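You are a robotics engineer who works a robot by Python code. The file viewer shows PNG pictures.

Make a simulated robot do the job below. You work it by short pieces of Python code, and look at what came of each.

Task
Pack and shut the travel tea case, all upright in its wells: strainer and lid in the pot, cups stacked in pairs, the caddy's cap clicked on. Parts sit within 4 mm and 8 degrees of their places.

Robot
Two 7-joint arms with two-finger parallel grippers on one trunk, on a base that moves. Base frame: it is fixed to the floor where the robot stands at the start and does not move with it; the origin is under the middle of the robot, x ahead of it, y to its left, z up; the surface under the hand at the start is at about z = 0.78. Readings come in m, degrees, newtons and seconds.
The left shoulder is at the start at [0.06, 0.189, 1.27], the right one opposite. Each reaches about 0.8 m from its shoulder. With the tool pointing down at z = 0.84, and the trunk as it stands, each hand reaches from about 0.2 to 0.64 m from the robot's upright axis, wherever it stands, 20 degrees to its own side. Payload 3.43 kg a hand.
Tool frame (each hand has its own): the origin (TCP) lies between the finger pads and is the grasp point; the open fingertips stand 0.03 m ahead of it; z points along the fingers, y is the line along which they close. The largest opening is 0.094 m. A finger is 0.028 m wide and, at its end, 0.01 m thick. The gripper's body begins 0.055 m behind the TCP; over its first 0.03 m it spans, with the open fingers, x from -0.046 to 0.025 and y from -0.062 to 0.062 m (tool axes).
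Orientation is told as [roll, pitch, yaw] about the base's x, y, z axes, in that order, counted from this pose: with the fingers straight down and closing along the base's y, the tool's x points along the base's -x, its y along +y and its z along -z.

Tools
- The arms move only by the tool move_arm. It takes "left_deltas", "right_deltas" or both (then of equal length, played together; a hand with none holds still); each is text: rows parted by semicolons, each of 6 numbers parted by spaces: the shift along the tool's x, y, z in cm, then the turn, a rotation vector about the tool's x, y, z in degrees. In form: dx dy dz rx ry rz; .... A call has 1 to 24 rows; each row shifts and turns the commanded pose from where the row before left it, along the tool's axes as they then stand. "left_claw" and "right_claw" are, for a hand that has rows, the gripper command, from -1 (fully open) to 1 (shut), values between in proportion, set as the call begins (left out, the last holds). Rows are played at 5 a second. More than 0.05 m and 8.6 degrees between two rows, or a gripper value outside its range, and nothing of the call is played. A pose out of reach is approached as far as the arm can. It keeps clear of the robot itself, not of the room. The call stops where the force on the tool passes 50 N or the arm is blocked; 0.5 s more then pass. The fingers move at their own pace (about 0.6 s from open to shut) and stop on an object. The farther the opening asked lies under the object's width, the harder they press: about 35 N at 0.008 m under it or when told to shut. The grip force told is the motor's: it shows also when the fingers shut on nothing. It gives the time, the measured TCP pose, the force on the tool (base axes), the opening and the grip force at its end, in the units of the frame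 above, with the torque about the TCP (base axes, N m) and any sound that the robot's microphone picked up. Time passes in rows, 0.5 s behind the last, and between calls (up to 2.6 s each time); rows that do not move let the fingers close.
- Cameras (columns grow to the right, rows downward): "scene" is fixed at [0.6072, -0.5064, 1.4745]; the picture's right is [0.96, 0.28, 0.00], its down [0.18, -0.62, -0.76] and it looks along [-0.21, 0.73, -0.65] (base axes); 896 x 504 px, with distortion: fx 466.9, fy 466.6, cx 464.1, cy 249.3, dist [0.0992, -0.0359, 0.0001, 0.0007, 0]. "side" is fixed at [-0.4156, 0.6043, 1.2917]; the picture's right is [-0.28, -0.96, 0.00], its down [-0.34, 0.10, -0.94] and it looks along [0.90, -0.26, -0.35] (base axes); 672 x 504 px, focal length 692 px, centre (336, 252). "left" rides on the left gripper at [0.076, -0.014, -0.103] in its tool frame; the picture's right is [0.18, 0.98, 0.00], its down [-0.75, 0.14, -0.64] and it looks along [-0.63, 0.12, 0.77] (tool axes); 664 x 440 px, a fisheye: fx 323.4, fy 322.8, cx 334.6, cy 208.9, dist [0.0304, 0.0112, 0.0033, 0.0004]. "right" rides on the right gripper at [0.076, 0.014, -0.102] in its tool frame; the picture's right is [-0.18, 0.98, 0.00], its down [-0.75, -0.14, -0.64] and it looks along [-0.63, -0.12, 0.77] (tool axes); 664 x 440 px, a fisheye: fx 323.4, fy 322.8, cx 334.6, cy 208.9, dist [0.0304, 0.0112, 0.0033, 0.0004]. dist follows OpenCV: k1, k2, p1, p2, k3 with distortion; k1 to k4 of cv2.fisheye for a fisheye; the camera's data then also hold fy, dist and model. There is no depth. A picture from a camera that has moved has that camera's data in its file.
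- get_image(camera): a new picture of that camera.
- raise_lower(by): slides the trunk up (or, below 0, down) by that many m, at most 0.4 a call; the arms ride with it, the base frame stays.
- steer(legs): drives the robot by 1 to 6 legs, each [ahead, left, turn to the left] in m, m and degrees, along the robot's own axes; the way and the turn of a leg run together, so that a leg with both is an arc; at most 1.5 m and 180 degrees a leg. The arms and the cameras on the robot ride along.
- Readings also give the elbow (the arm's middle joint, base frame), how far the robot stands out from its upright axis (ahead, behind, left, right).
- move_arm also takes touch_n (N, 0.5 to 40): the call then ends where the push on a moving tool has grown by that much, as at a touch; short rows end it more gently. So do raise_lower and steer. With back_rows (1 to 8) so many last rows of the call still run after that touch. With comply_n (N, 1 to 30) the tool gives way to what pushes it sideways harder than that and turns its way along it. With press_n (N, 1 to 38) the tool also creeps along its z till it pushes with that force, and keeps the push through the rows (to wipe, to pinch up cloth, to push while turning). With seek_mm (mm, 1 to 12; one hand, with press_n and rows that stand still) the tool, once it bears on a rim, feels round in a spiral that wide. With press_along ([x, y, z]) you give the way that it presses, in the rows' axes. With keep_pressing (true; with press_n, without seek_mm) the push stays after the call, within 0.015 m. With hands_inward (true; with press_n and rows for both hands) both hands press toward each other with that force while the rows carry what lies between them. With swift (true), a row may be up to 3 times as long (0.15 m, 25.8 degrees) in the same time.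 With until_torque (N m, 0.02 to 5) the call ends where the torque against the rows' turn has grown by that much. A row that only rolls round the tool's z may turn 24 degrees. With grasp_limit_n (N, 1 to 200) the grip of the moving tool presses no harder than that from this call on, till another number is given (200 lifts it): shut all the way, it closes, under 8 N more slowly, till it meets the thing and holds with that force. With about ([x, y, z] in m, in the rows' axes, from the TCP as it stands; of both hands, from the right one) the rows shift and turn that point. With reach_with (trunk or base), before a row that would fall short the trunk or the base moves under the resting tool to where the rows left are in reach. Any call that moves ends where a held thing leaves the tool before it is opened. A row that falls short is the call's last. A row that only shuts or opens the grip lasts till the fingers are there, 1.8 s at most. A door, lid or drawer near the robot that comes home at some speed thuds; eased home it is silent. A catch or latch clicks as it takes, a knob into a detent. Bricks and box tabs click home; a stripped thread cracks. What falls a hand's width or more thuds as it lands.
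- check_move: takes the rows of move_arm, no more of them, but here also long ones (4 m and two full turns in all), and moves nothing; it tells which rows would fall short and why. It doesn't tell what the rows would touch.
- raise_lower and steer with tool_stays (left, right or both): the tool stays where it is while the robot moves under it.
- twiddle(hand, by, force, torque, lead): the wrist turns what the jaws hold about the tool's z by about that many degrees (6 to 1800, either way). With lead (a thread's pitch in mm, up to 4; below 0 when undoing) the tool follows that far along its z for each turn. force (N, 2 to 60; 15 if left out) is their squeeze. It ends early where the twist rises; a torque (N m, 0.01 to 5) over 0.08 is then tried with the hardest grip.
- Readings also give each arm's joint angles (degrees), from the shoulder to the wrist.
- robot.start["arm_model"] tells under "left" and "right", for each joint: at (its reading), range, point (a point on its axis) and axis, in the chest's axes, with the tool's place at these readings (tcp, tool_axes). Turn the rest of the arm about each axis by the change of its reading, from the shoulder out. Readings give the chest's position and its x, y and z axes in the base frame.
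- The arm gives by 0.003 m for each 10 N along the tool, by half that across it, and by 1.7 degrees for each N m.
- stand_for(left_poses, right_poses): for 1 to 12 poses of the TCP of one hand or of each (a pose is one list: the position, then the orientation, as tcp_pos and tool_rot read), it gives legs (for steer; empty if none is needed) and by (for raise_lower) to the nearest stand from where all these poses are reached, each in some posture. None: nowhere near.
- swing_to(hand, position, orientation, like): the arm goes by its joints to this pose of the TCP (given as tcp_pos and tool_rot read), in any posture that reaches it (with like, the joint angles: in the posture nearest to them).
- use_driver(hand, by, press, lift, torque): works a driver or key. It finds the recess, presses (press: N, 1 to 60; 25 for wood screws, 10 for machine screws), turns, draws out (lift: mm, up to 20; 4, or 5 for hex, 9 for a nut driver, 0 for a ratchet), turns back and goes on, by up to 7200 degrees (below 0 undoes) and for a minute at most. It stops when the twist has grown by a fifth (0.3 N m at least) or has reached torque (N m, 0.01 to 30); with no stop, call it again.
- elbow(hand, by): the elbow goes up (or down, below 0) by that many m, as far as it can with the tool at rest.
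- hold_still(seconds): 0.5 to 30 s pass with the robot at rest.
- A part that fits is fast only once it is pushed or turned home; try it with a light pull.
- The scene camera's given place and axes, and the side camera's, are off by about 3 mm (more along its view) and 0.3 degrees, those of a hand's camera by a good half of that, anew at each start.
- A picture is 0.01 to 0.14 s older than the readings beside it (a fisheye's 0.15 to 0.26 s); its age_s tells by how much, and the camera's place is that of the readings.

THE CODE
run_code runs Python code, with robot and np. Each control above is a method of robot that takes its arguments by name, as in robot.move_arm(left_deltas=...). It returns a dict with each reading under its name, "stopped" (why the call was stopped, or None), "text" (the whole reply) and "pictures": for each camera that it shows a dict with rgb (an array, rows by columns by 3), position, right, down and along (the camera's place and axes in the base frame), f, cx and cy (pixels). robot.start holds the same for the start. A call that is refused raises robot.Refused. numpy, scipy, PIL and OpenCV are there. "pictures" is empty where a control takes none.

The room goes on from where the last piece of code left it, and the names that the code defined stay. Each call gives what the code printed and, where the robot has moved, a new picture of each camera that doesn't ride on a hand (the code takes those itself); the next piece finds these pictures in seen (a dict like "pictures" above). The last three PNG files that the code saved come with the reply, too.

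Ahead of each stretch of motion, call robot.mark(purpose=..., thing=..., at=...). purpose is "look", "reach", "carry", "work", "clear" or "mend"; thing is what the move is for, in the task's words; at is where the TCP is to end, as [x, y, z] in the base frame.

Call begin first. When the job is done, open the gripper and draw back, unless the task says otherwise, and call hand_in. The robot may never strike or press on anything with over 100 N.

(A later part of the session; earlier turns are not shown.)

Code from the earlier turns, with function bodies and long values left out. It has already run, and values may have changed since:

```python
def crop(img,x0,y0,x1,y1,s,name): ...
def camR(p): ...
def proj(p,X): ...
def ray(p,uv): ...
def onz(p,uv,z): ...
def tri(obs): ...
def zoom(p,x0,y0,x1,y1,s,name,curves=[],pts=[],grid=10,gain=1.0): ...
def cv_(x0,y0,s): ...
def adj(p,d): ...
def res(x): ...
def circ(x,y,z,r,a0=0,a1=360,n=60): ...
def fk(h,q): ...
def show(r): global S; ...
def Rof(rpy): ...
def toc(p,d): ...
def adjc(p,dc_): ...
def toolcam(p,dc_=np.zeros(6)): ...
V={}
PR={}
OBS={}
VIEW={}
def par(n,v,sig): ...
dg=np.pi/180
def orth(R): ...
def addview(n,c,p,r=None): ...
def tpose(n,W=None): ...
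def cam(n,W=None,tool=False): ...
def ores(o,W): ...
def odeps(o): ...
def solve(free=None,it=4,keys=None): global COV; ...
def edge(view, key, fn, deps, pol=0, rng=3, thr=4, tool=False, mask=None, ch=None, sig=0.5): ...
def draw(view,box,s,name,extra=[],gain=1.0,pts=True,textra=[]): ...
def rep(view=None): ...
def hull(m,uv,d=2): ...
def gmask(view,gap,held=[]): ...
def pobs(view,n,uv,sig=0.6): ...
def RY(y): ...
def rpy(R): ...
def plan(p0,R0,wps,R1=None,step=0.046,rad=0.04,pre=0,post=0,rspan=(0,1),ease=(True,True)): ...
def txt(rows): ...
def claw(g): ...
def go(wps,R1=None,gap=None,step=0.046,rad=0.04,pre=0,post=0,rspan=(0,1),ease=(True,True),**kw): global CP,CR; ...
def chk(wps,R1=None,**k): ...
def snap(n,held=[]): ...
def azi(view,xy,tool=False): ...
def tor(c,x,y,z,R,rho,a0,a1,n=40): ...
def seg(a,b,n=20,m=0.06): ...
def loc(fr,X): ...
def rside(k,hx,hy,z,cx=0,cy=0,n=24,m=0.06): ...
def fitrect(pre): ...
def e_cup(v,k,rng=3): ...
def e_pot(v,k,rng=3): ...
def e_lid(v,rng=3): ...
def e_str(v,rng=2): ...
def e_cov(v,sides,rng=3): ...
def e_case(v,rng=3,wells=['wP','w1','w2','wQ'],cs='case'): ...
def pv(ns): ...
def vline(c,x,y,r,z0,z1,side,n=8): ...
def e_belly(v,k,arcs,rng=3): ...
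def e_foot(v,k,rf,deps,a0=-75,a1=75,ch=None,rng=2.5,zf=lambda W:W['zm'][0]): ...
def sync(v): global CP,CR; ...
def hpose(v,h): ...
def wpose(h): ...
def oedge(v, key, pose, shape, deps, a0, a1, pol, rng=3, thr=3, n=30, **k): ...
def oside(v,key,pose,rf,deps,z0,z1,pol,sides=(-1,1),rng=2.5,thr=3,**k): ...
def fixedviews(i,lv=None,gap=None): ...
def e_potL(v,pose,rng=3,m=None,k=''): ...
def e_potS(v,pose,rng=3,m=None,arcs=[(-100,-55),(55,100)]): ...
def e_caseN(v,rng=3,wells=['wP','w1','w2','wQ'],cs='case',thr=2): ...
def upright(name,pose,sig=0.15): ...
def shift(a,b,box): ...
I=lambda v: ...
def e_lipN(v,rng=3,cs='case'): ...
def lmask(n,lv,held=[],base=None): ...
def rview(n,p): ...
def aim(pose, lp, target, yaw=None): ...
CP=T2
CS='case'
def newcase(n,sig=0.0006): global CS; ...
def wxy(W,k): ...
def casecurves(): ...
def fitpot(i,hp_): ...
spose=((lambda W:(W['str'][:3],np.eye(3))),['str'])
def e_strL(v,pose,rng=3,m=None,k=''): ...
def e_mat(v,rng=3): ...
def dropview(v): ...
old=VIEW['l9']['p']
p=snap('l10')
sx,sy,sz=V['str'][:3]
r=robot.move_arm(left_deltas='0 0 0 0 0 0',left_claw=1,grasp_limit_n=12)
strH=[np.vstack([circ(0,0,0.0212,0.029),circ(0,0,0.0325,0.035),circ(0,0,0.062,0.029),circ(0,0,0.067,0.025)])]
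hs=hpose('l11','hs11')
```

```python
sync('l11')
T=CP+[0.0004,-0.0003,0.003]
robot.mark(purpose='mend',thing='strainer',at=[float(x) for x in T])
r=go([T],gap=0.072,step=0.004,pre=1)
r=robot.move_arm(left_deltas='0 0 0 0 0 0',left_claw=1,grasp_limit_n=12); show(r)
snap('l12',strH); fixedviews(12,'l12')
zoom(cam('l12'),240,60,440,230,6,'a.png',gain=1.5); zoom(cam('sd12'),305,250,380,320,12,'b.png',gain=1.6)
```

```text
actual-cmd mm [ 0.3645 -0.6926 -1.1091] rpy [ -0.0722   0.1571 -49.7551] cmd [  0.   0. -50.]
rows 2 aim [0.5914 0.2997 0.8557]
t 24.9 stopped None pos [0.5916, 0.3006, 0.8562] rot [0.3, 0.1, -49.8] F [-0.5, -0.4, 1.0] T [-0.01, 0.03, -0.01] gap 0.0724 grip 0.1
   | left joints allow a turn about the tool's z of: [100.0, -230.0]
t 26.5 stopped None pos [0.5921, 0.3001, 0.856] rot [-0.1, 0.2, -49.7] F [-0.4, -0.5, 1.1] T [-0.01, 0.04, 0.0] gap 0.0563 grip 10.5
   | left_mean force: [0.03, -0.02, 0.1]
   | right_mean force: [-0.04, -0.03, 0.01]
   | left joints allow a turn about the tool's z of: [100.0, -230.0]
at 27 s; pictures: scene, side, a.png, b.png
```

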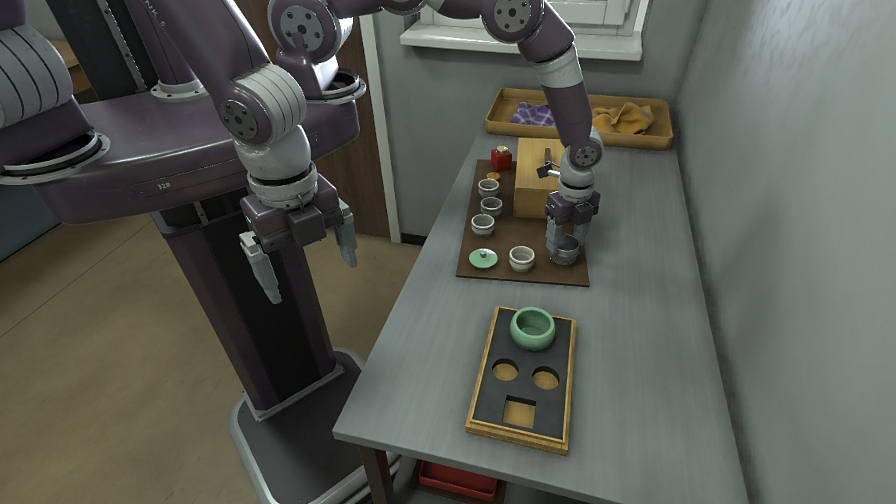

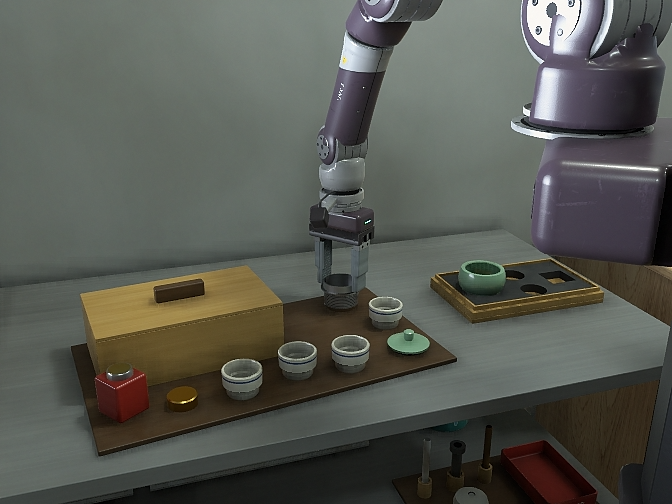

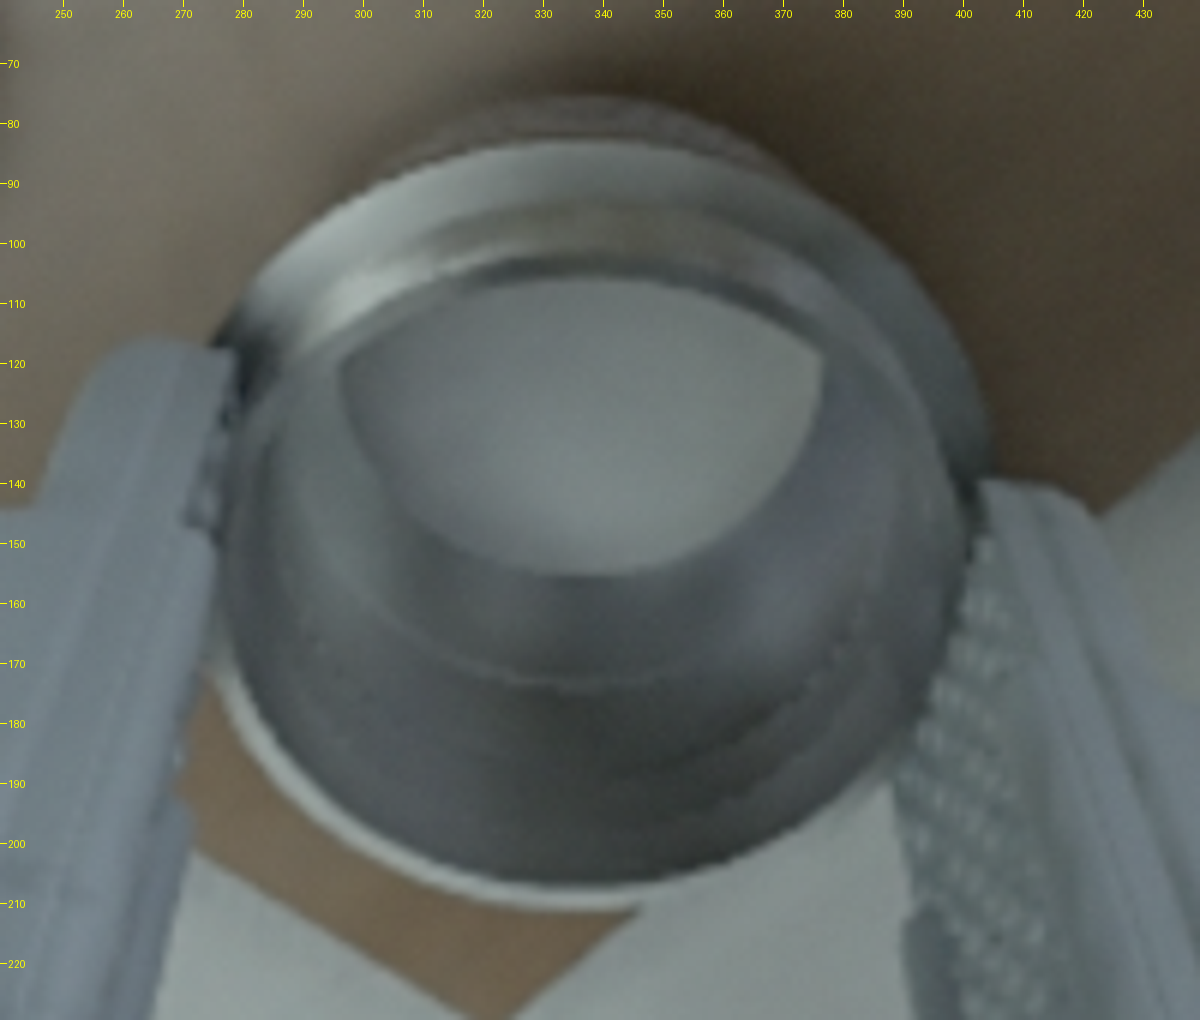

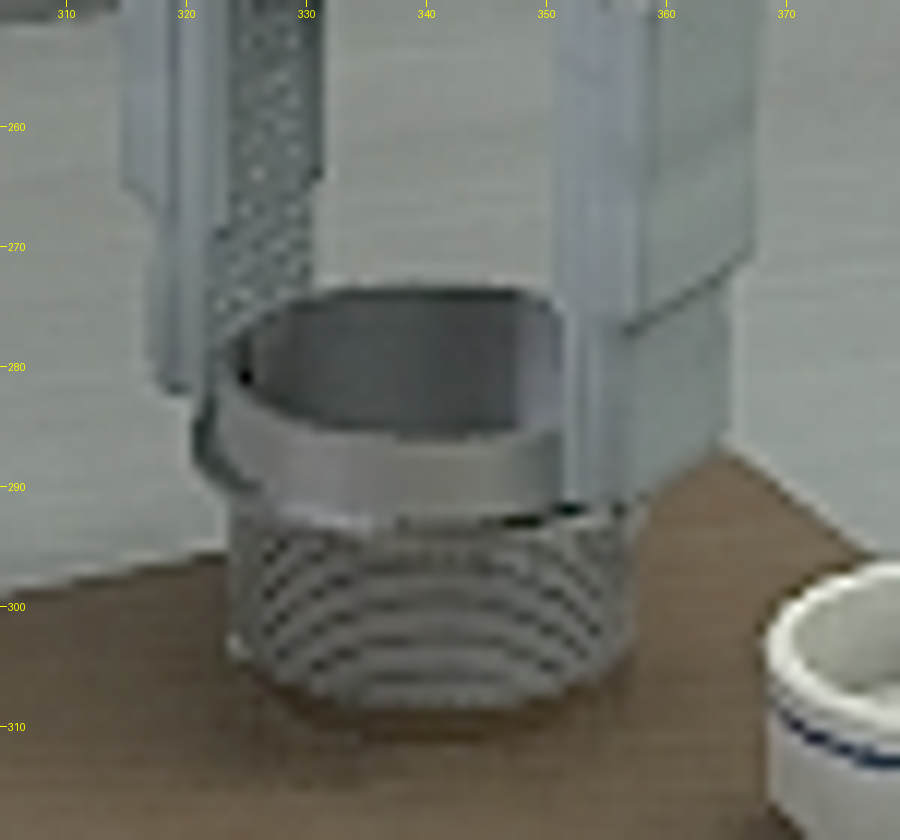

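```python
par('hs12',[0,0,0.023,0,0,0],[.003,.0003,.003,2*dg,2*dg,1e-6]); hs=hpose('l12','hs12'); upright('up12',hs,0.3)
par('pot3',[0.5644,0.0557,0.837],.01); p3pose=((lambda W:(W['pot3'][:3],np.eye(3))),['pot3'])
rview('r12',robot.get_image(camera='right')['pictures']['right']); VIEW['r12']['mask']=VIEW['r1']['mask'].copy(); VIEW['r12']['fmask']=VIEW['r1']['mask'].copy()
def wmask(v,shapes):
    for X in shapes: hull(VIEW[v]['mask'],proj(cam(v),X))
def potW(): x,y,z=V['pot3']; return np.vstack([circ(x,y,z,.037),circ(x,y,z-.015,.041),circ(x,y,z-.028,.038),circ(x,y,z-.037,.034)])
for v in['sc12','sd12','r12']: wmask(v,[potW()])
for rng in(4,2.5):
    e_cup('l12','cupD',rng); e_lid('l12',rng); e_mat('l12',rng); e_strL('l12',hs,rng,VIEW['l12']['fmask'])
    for v in['sc12','sd12','r12']:
        oedge(v,'mou',p3pose,lambda W:(0,W['pot'][3],0),['pot'],-180,180,1,2.5,3,n=60,mask=False); e_case(v,2.5,['w1','w2','wQ'],CS)
    solve(it=2)
rep('l12'); rep('r12'); pv(['v_l12','hs12','pot3','c2']); print(tpose('l12')[0],hs[0](V)[0],wxy(V,'wP'))
sync('l12')
HS=V['str'][2]-V['zm'][0]
T,Rn=aim(hs,[0,0,-HS],V['pot3']+[0,0,0.005]); print(T,rpy(Rn),HS)
robot.mark(purpose='carry',thing='strainer',at=[float(T[0]),float(T[1]),float(T[2]-0.039)])
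r=go([[CP[0],CP[1],0.945],[T[0],T[1],0.955],T],Rn,rad=[0.05,0.03],step=0.042,post=2)
snap('l13',[h+[0,0,0.003] for h in strH]); fixedviews(13,'l13')
zoom(cam('l13'),150,0,520,270,3,'a.png',casecurves(),gain=1.5,grid=20)
```

```text
cupDo:40/0.15 cupDi:40/0.11 lide:27/0.08 mat--mat+-:28/0.12 sfl:30/0.32 sin:32/0.12 sinn:19/0.17
mou:60/0.20 lipf0:16/0.21 lipf1:19/0.13 lipi2:28/0.09 w1n:24/0.03 w1f:30/0.10 w1b:16/0.04 w2n:24/0.06 w2f:30/0.09 w2b:16/0.06
v_l12 [-0.4045 -0.264   0.0415] [ 0.0512 -0.0326 -0.0368] [0.3198 0.3572 0.4951]
hs12 [-0.0005  0.0002  0.0233  0.0005 -0.0052 -0.    ] [0.286  0.1187 0.5801 4.5896 4.2042 0.001 ]
pot3 [0.5646 0.0554 0.8359] [0.4741 0.4929 0.6955]
c2 [ 0.5673 -0.0127  0.7995  0.0438] [0.4112 0.4861 0.6675 1.4123]
[0.5913 0.2993 0.8553] [0.5917 0.2991 0.832 ] [0.5641 0.0555 0.7995]
actual-cmd mm [-0.0505 -0.4001 -0.3597] rpy [ -0.0484   0.2022 -49.7304] cmd [ -0.0722   0.1571 -49.7551]
[0.5642 0.0556 0.9102] [  0.0297   0.2976 -49.7301] 0.04593162736404133
rows 13 aim [0.5642 0.0556 0.9102]
t 29.2 stopped None pos [0.5656, 0.0564, 0.9123] rot [-0.1, 0.3, -49.7] F [-0.7, -0.7, 0.0] T [0.01, 0.02, -0.01] gap 0.0563 grip 10.3
   | left_mean force: [0.28, -0.2, -1.03]
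   | right_mean force: [0.24, 0.0, 0.12]
   | left joints allow a turn about the tool's z of: [140.0, -200.0]
at 29 s; pictures: scene, side, a.png
```

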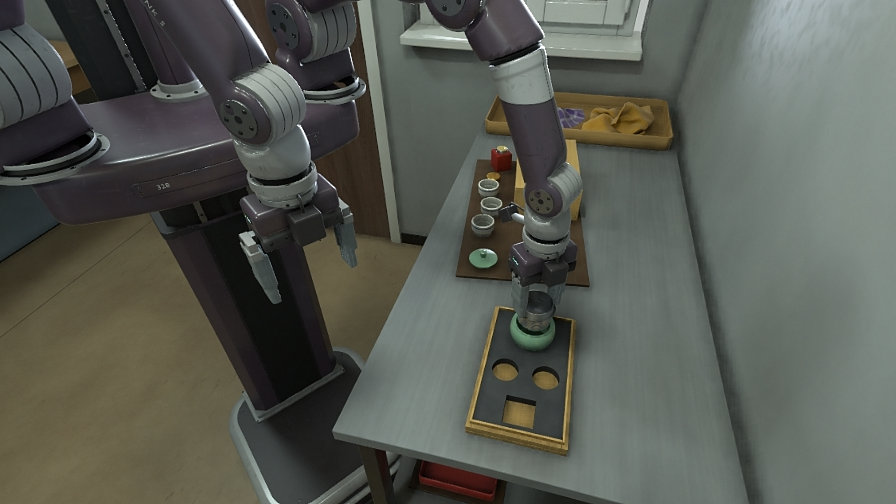

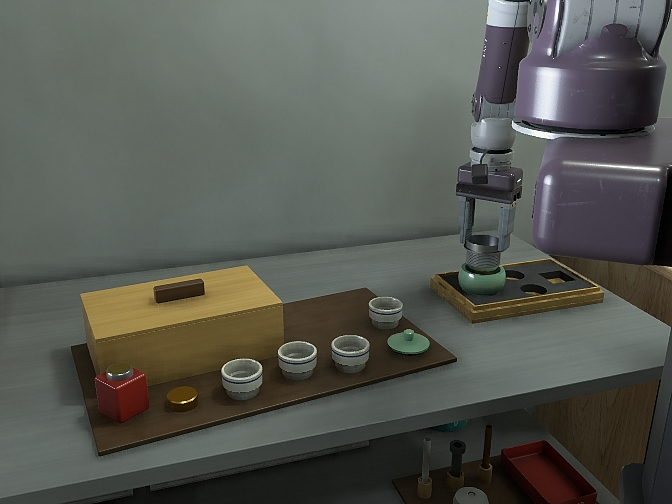

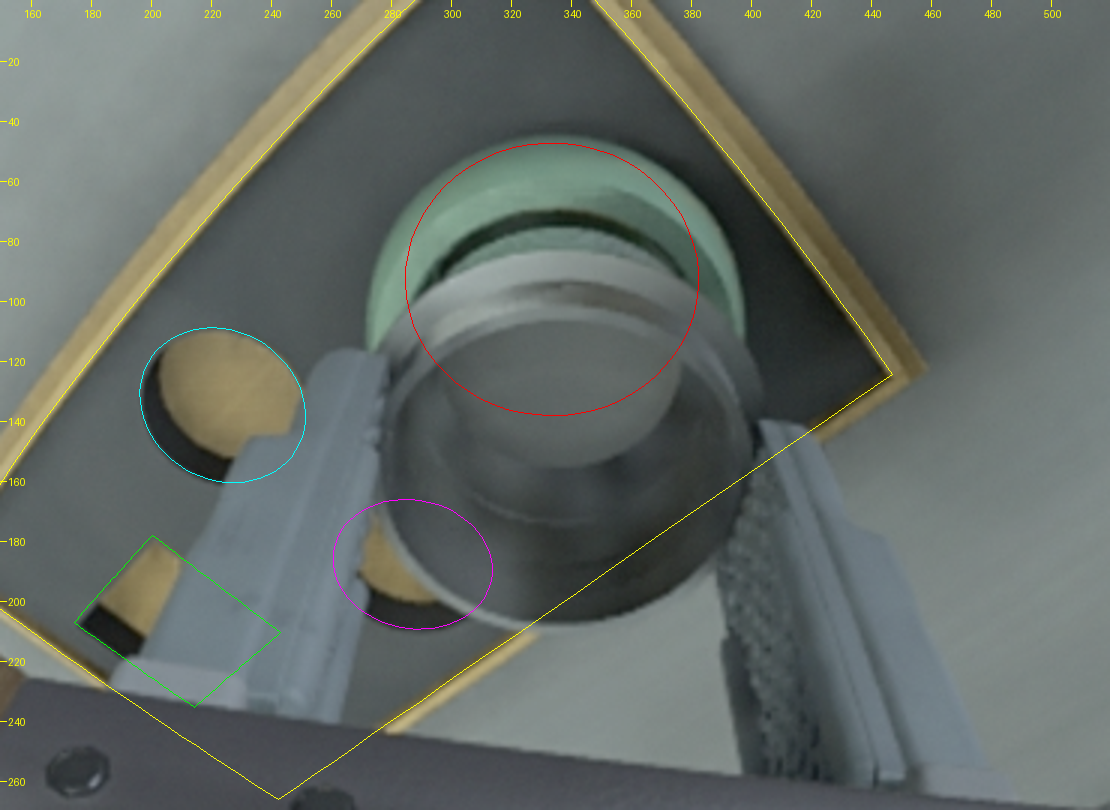

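```python
par('hs13',V['hs12'],.05); OBS['tie13']={'raw':lambda W:(W['hs13']-W['hs12'])/np.array([.0002,.0001,.0002,.1*dg,.3*dg,1e-6]),'deps':['hs13','hs12']}
hs=hpose('l13','hs13'); hm=VIEW['l13']['mask'].copy(); wmask('l13',[potW()])
for rng in(4,2.5):
    e_caseN('l13',rng,['w1','w2','wQ'],CS); e_lipN('l13',rng,CS); e_strL('l13',hs,2.5,VIEW['l13']['fmask'])
    oedge('l13','mou',p3pose,lambda W:(-W['potM'][1],W['potM'][0],-W['potM'][1]),['potM'],-55,55,1,rng,3,mask=hm)
    oedge('l13','bel',p3pose,lambda W:(W['potB'][0]-W['pot'][2],*W['potB'][1:]),['potB','pot'],-95,95,-1,rng,3,n=50,mask=hm,sig=0.7)
    for v in['sc13','sd13']:
        oside(v,'ss',hs,lambda W:W['strF'][0],['strF'],-0.036,-0.018,0,mask=False,rng=2)
    solve(it=2)
rep('l13'); rep('sc13'); rep('sd13'); pv(['m_left','v_l13','hs13','pot3','c2','lipN','potM','strF'])
p_,R_=hs[0](V); print('bottom',p_+R_@[0,0,-0.04],'tilt',np.degrees(R_[:2,2]),'pot',V['pot3'])
draw('l13',(250,30,430,220),5,'a.png',[circ(0,0,-0.0398,V['strF'][0])@R_.T+p_],gain=1.5); draw('sd13',(445,215,525,300),11,'b.png',gain=1.4); draw('sc13',(495,280,575,360),11,'c.png',gain=1.4)
```

```text
wQ2:11/0.27 wQ3:5/0.08 w1n:23/0.14 w1f:19/0.09 w1b:11/0.05 w2f:14/0.18 w2b:8/0.14 sfl:26/0.32 sin:33/0.10 sinn:18/0.09 mou:14/0.14 bel:45/0.50 lipi0:21/0.06 lipi1:49/0.17 lipi2:54/0.14 lipi3:28/0.04
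ss-1:5/0.85 ss1:5/1.60
ss-1:8/0.23 ss1:8/0.06
m_left [-0.8343  0.1752 -0.5461] [-0.2014 -0.1266  0.0353] [0.1627 0.3186 0.4328]
v_l13 [-0.7524  0.3009 -0.0731] [ 0.0166  0.0348 -0.0094] [0.3518 0.35   0.4486]
hs13 [-0.0007  0.0002  0.0235  0.0029 -0.007   0.    ] [0.2743 0.1131 0.5569 4.1001 4.5851 0.0014]
pot3 [0.5648 0.0556 0.836 ] [0.3753 0.4198 0.661 ]
c2 [ 0.5674 -0.0127  0.7995  0.0433] [0.3893 0.4598 0.6413 1.3355]
lipN [0.0678 0.1179 0.005 ] [0.1512 0.2009 0.206 ]
potM [0.0313 0.0018] [0.2136 0.2772]
strF [0.0284 0.7928] [0.1571 0.6802]
bottom [0.5651 0.0565 0.8471] tilt [0.1312 0.2552] pot [0.5648 0.0556 0.836 ]
at 29 s; pictures: a.png, b.png, c.png
```

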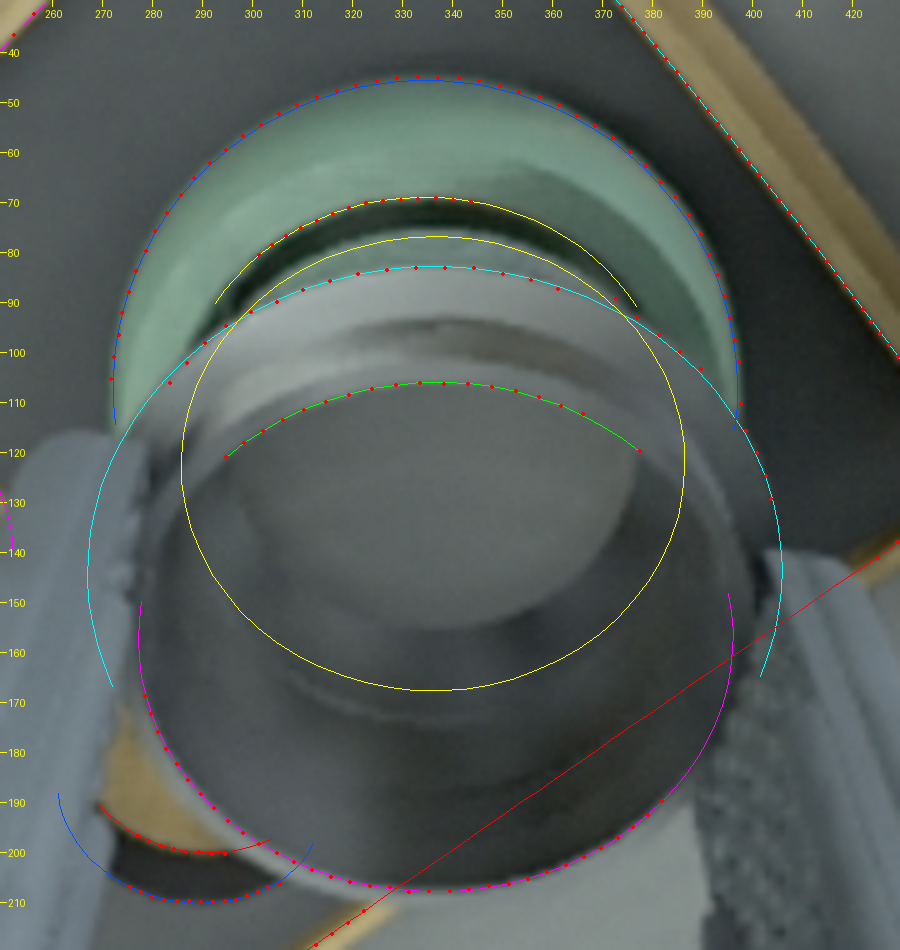

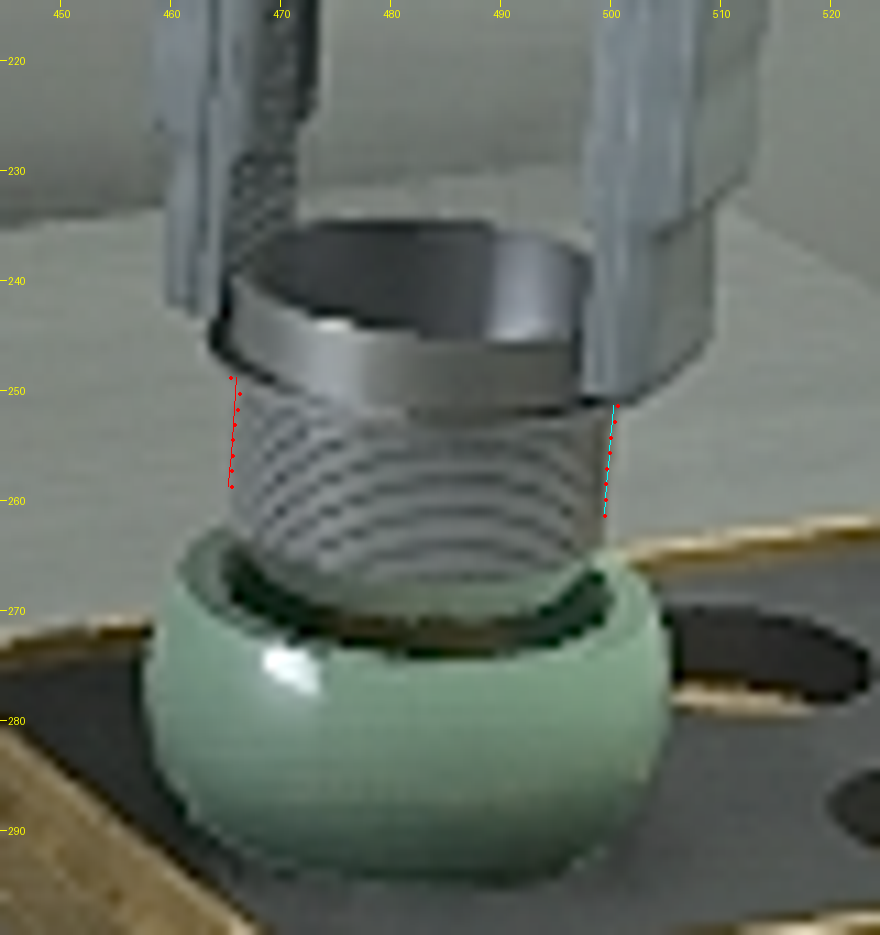

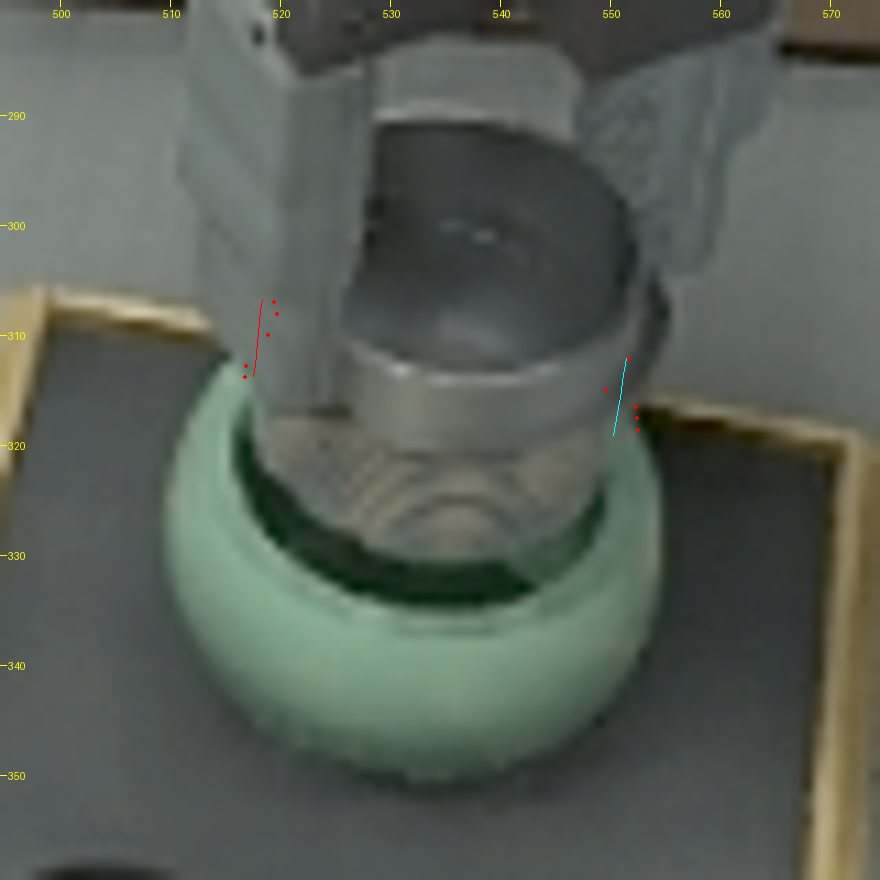

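```python
dropview('sc13'); sync('l13')
d=V['pot3']-(p_+R_@[0,0,-0.04]); xy=CP[:2]+d[:2]; zt=CP[2]-(p_[2]-0.0115-V['pot3'][2])-0.0003
r=go([[*xy,CP[2]-0.003],[*xy,zt]],step=0.0045,rad=0.002,touch_n=4,post=2)
snap('l14',[h+[0,0,0.003] for h in strH]); fixedviews(14,'l14')
zoom(cam('l14'),230,30,450,230,5,'a.png',gain=1.5); zoom(cam('sd14'),445,215,525,300,11,'b.png',gain=1.4)
```

```text
actual-cmd mm [0.53   1.3696 0.4305] rpy [ -0.0977   0.2902 -49.6955] cmd [  0.0297   0.2976 -49.7301]
rows 13 aim [0.5644 0.0561 0.8707]
t 32.0 stopped stopped in row 11 (left hand): the force on the tool changed by as much as was asked; the commanded pose now lies on the row's line, as far along as the tool got pos [0.5641, 0.0564, 0.8741] rot [0.0, 0.2, -49.7] F [-0.3, -0.3, 0.6] T [0.02, -0.01, -0.01] gap 0.0563 grip 10.1
   | left joints allow a turn about the tool's z of: [140.0, -200.0]
   | stopped in row 11 (left hand): the force on the tool changed by as much as was asked; the commanded pose now lies on the row's line, as far along as the tool got
at 32 s; pictures: scene, side, a.png, b.png
```

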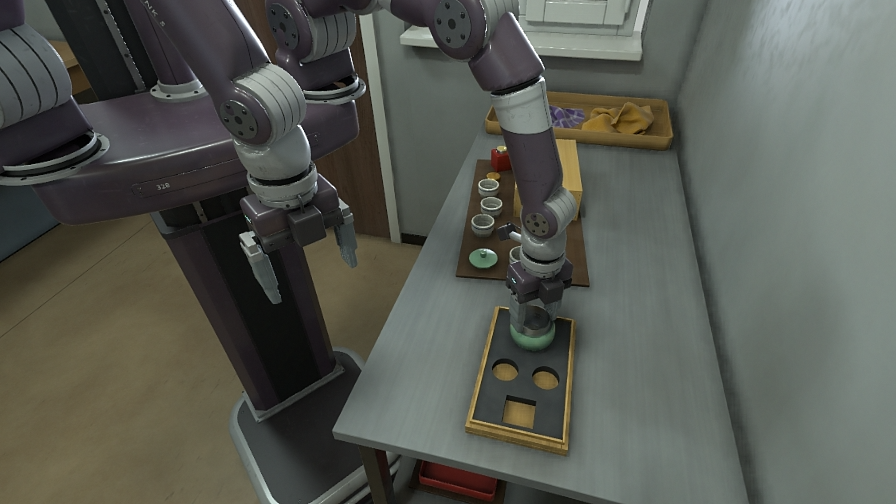

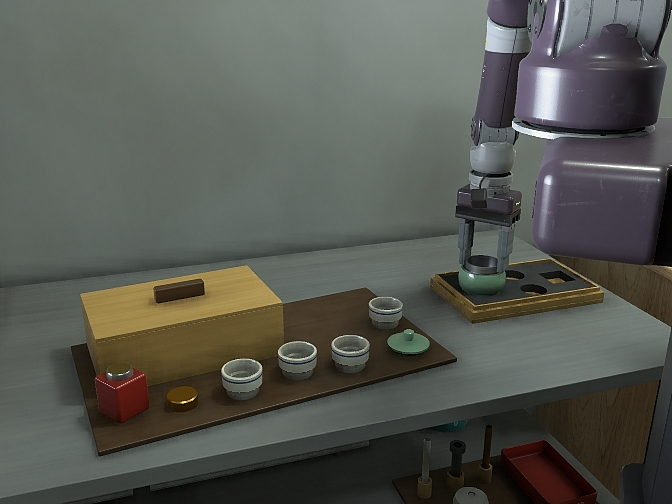

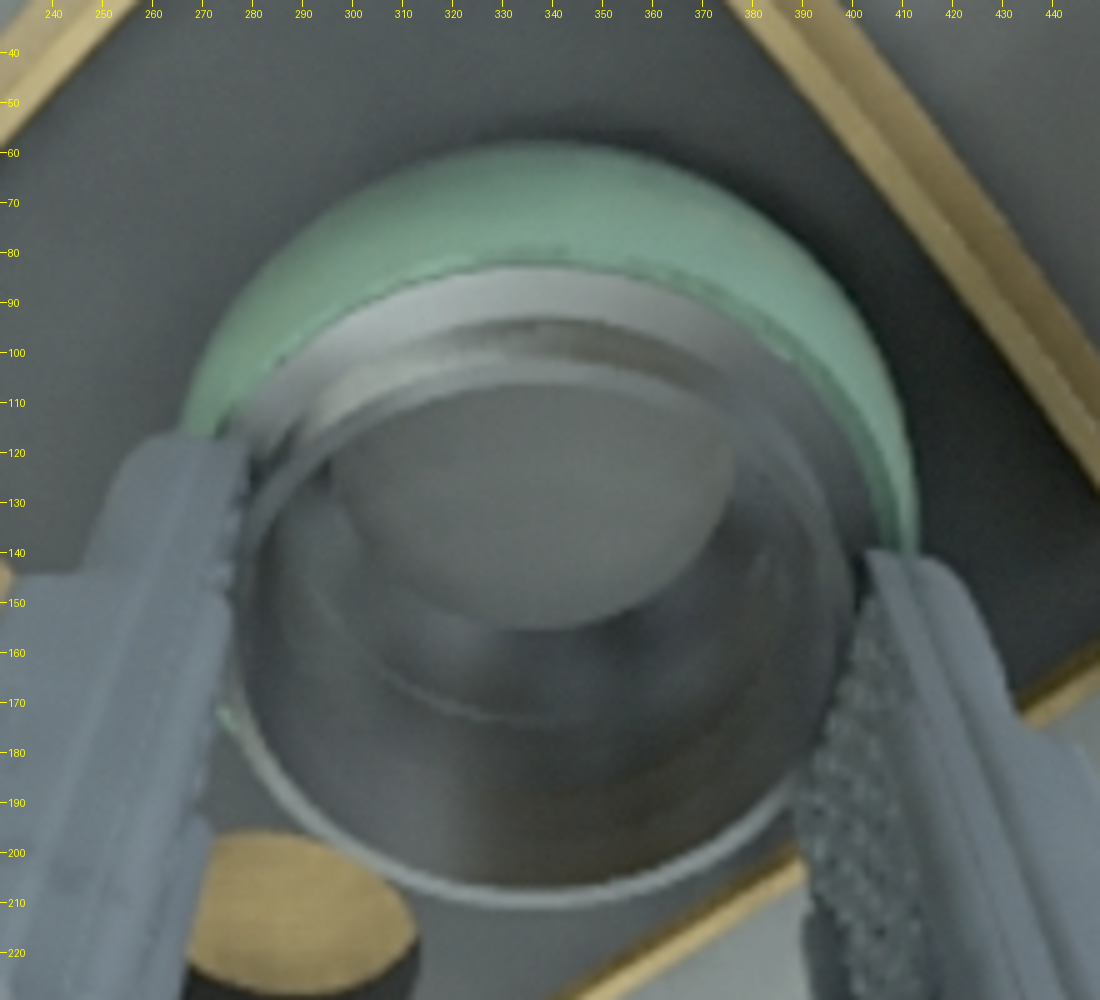

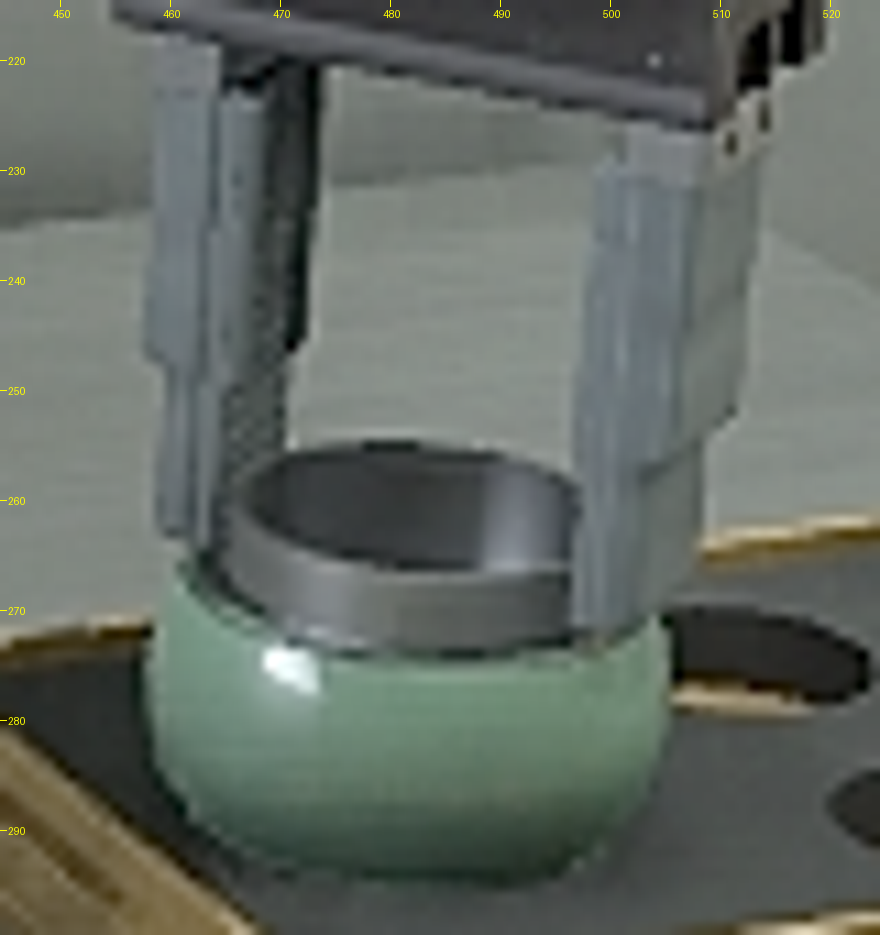

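```python
PR['v_l14'][1][2]=0.002
wmask('l14',[potW()])
for rng in(4,2.5):
    e_caseN('l14',rng,['w1','w2','wQ'],CS); e_lipN('l14',rng,CS); solve(['v_l14'],2)
print('strainer rim',hpose('l14','hs13')[0](V)[0])
sync('l14')
lx,ly=V['lid'][:2]
robot.mark(purpose='clear',thing='strainer',at=[float(x) for x in CP])
r=robot.move_arm(left_deltas='0 0 0 0 0 0',left_claw=claw(0.066)); show(r)
robot.mark(purpose='reach',thing='pot lid',at=[float(lx),float(ly),0.834])
r=go([[CP[0],CP[1],0.905],[lx,ly,0.895],[lx,ly,0.852]],RY(-50),rad=[0.02,0.025],post=2)
snap('l15'); fixedviews(15,'l15')
zoom(cam('l15'),0,0,664,300,2,'a.png',[circ(*V[k]) for k in ['cupC','cupD','lid','knob']],grid=20)
zoom(cam('l15'),270,40,410,180,7,'b.png',gain=1.3)
```

```text
strainer rim [0.5642 0.0553 0.8491]
actual-cmd mm [-0.6722 -0.4238  1.9173] rpy [ -0.0088   0.1632 -49.702 ] cmd [ -0.0977   0.2902 -49.6955]
t 32.5 stopped None pos [0.5645, 0.0563, 0.8738] rot [-0.1, 0.3, -49.7] F [-0.8, 0.2, -0.4] T [-0.02, 0.03, 0.01] gap 0.0657 grip 0.1
   | left_mean force: [-0.18, -0.11, 0.29]
   | right_mean force: [0.68, 0.17, 0.05]
   | left joints allow a turn about the tool's z of: [140.0, -200.0]
rows 11 aim [0.4259 0.2451 0.852 ]
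t 34.9 stopped None pos [0.4259, 0.2458, 0.8527] rot [0.0, -0.2, -50.4] F [0.8, 0.0, -0.2] T [0.01, 0.0, 0.02] gap 0.0657 grip 0.2
   | left_mean force: [0.42, 0.29, -0.72]
   | right_mean force: [0.1, -0.09, 0.41]
   | left joints allow a turn about the tool's z of: [270.0, -360.0]
at 35 s; pictures: scene, side, a.png, b.png
```

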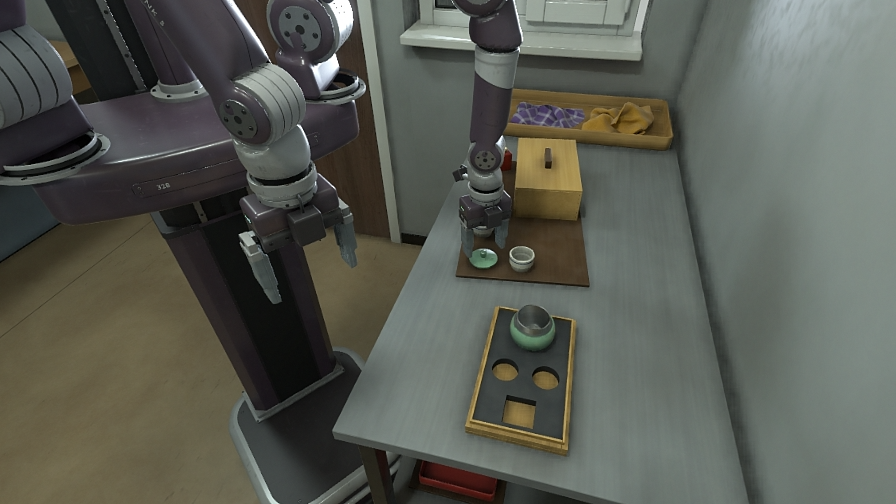

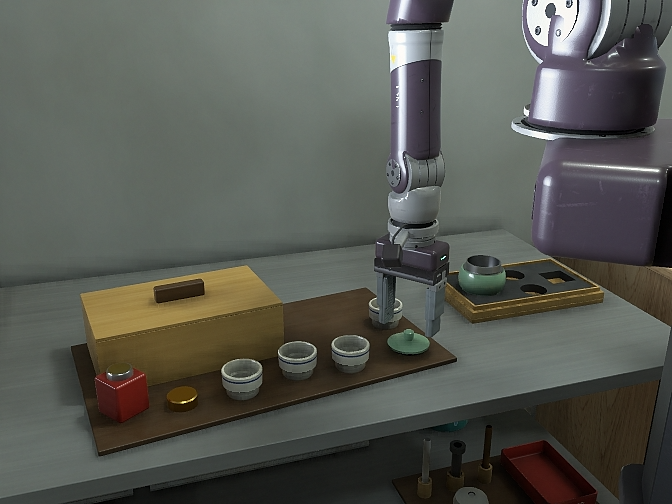

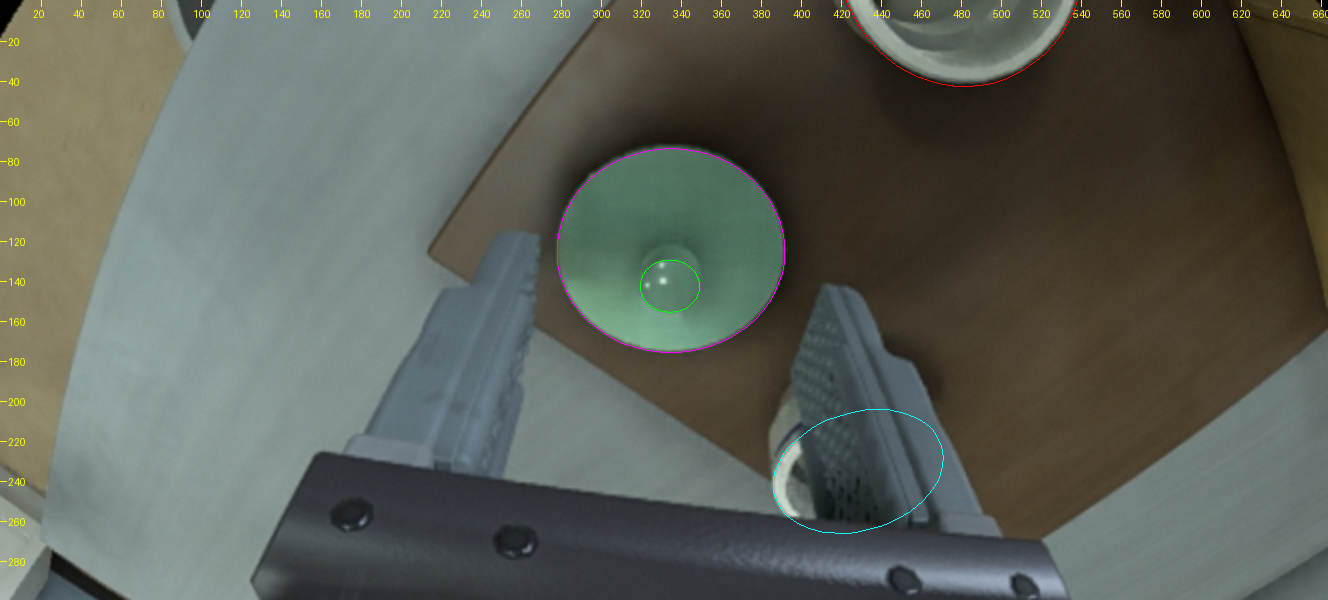

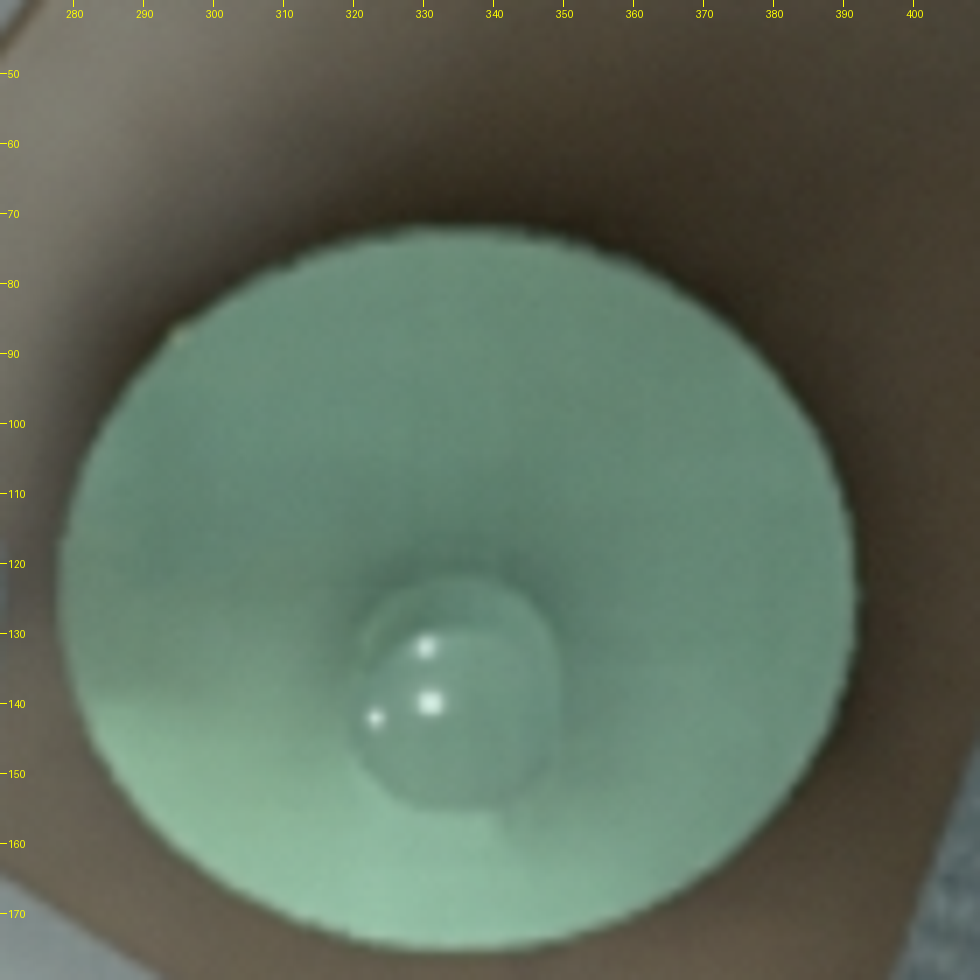

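```python
for rng in(4,2.5):
    e_cup('l15','cupC',rng); e_lid('l15',rng); e_mat('l15',rng); solve(it=1)
rep('l15'); pv(['v_l15','lid','knob','zm']); sync('l15')
lx,ly,lz=V['lid'][:3]
r=go([[lx,ly,lz+0.0383]],RY(-50),gap=0.034,step=0.01)
r=robot.move_arm(left_deltas='0 0 0 0 0 0',left_claw=1,grasp_limit_n=14); show(r)
lidH=[np.vstack([circ(0,0,0.038,0.032),circ(0,0,0.047,0.027),circ(0,0,0.02,0.008)])]
snap('l16',lidH); fixedviews(16,'l16')
zoom(cam('l16'),250,60,430,220,6,'a.png',gain=1.3); zoom(cam('sd16'),375,300,445,365,12,'b.png',gain=1.6)
```

```text
cupCo:17/0.24 cupCi:11/0.13 lide:60/0.15 mat--mat+-:16/0.04 mat-+mat--:7/0.09
v_l15 [ 0.5257 -0.1527  0.1249] [0.036  0.0109 0.0567] [0.2998 0.2875 0.4022]
lid [0.4259 0.2452 0.7954 0.0312] [0.3045 0.3148 0.6095 0.0605]
knob [0.4255 0.2451 0.8119 0.0075] [ 0.7629  0.726   1.0288 20.    ]
zm [0.7865] [0.6392]
actual-cmd mm [0.6968 0.7562 0.5163] rpy [  0.0125  -0.2094 -50.25  ] cmd [  0.   0. -50.]
rows 4 aim [0.4259 0.2452 0.8337]
t 36.2 stopped None pos [0.4261, 0.2446, 0.8327] rot [0.1, 0.3, -49.8] F [0.0, -0.4, 0.1] T [0.03, -0.03, 0.0] gap 0.0475 grip 0.2
   | left joints allow a turn about the tool's z of: [270.0, -360.0]
t 38.2 stopped None pos [0.426, 0.2446, 0.8327] rot [-0.2, 0.4, -49.8] F [0.2, 0.8, 1.7] T [0.01, 0.01, 0.02] gap 0.0143 grip 11.8
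   | left_mean force: [-0.06, -0.03, 0.18]
   | right_mean force: [-0.02, 0.09, 0.07]
   | left joints allow a turn about the tool's z of: [270.0, -360.0]
at 38 s; pictures: scene, side, a.png, b.png
```

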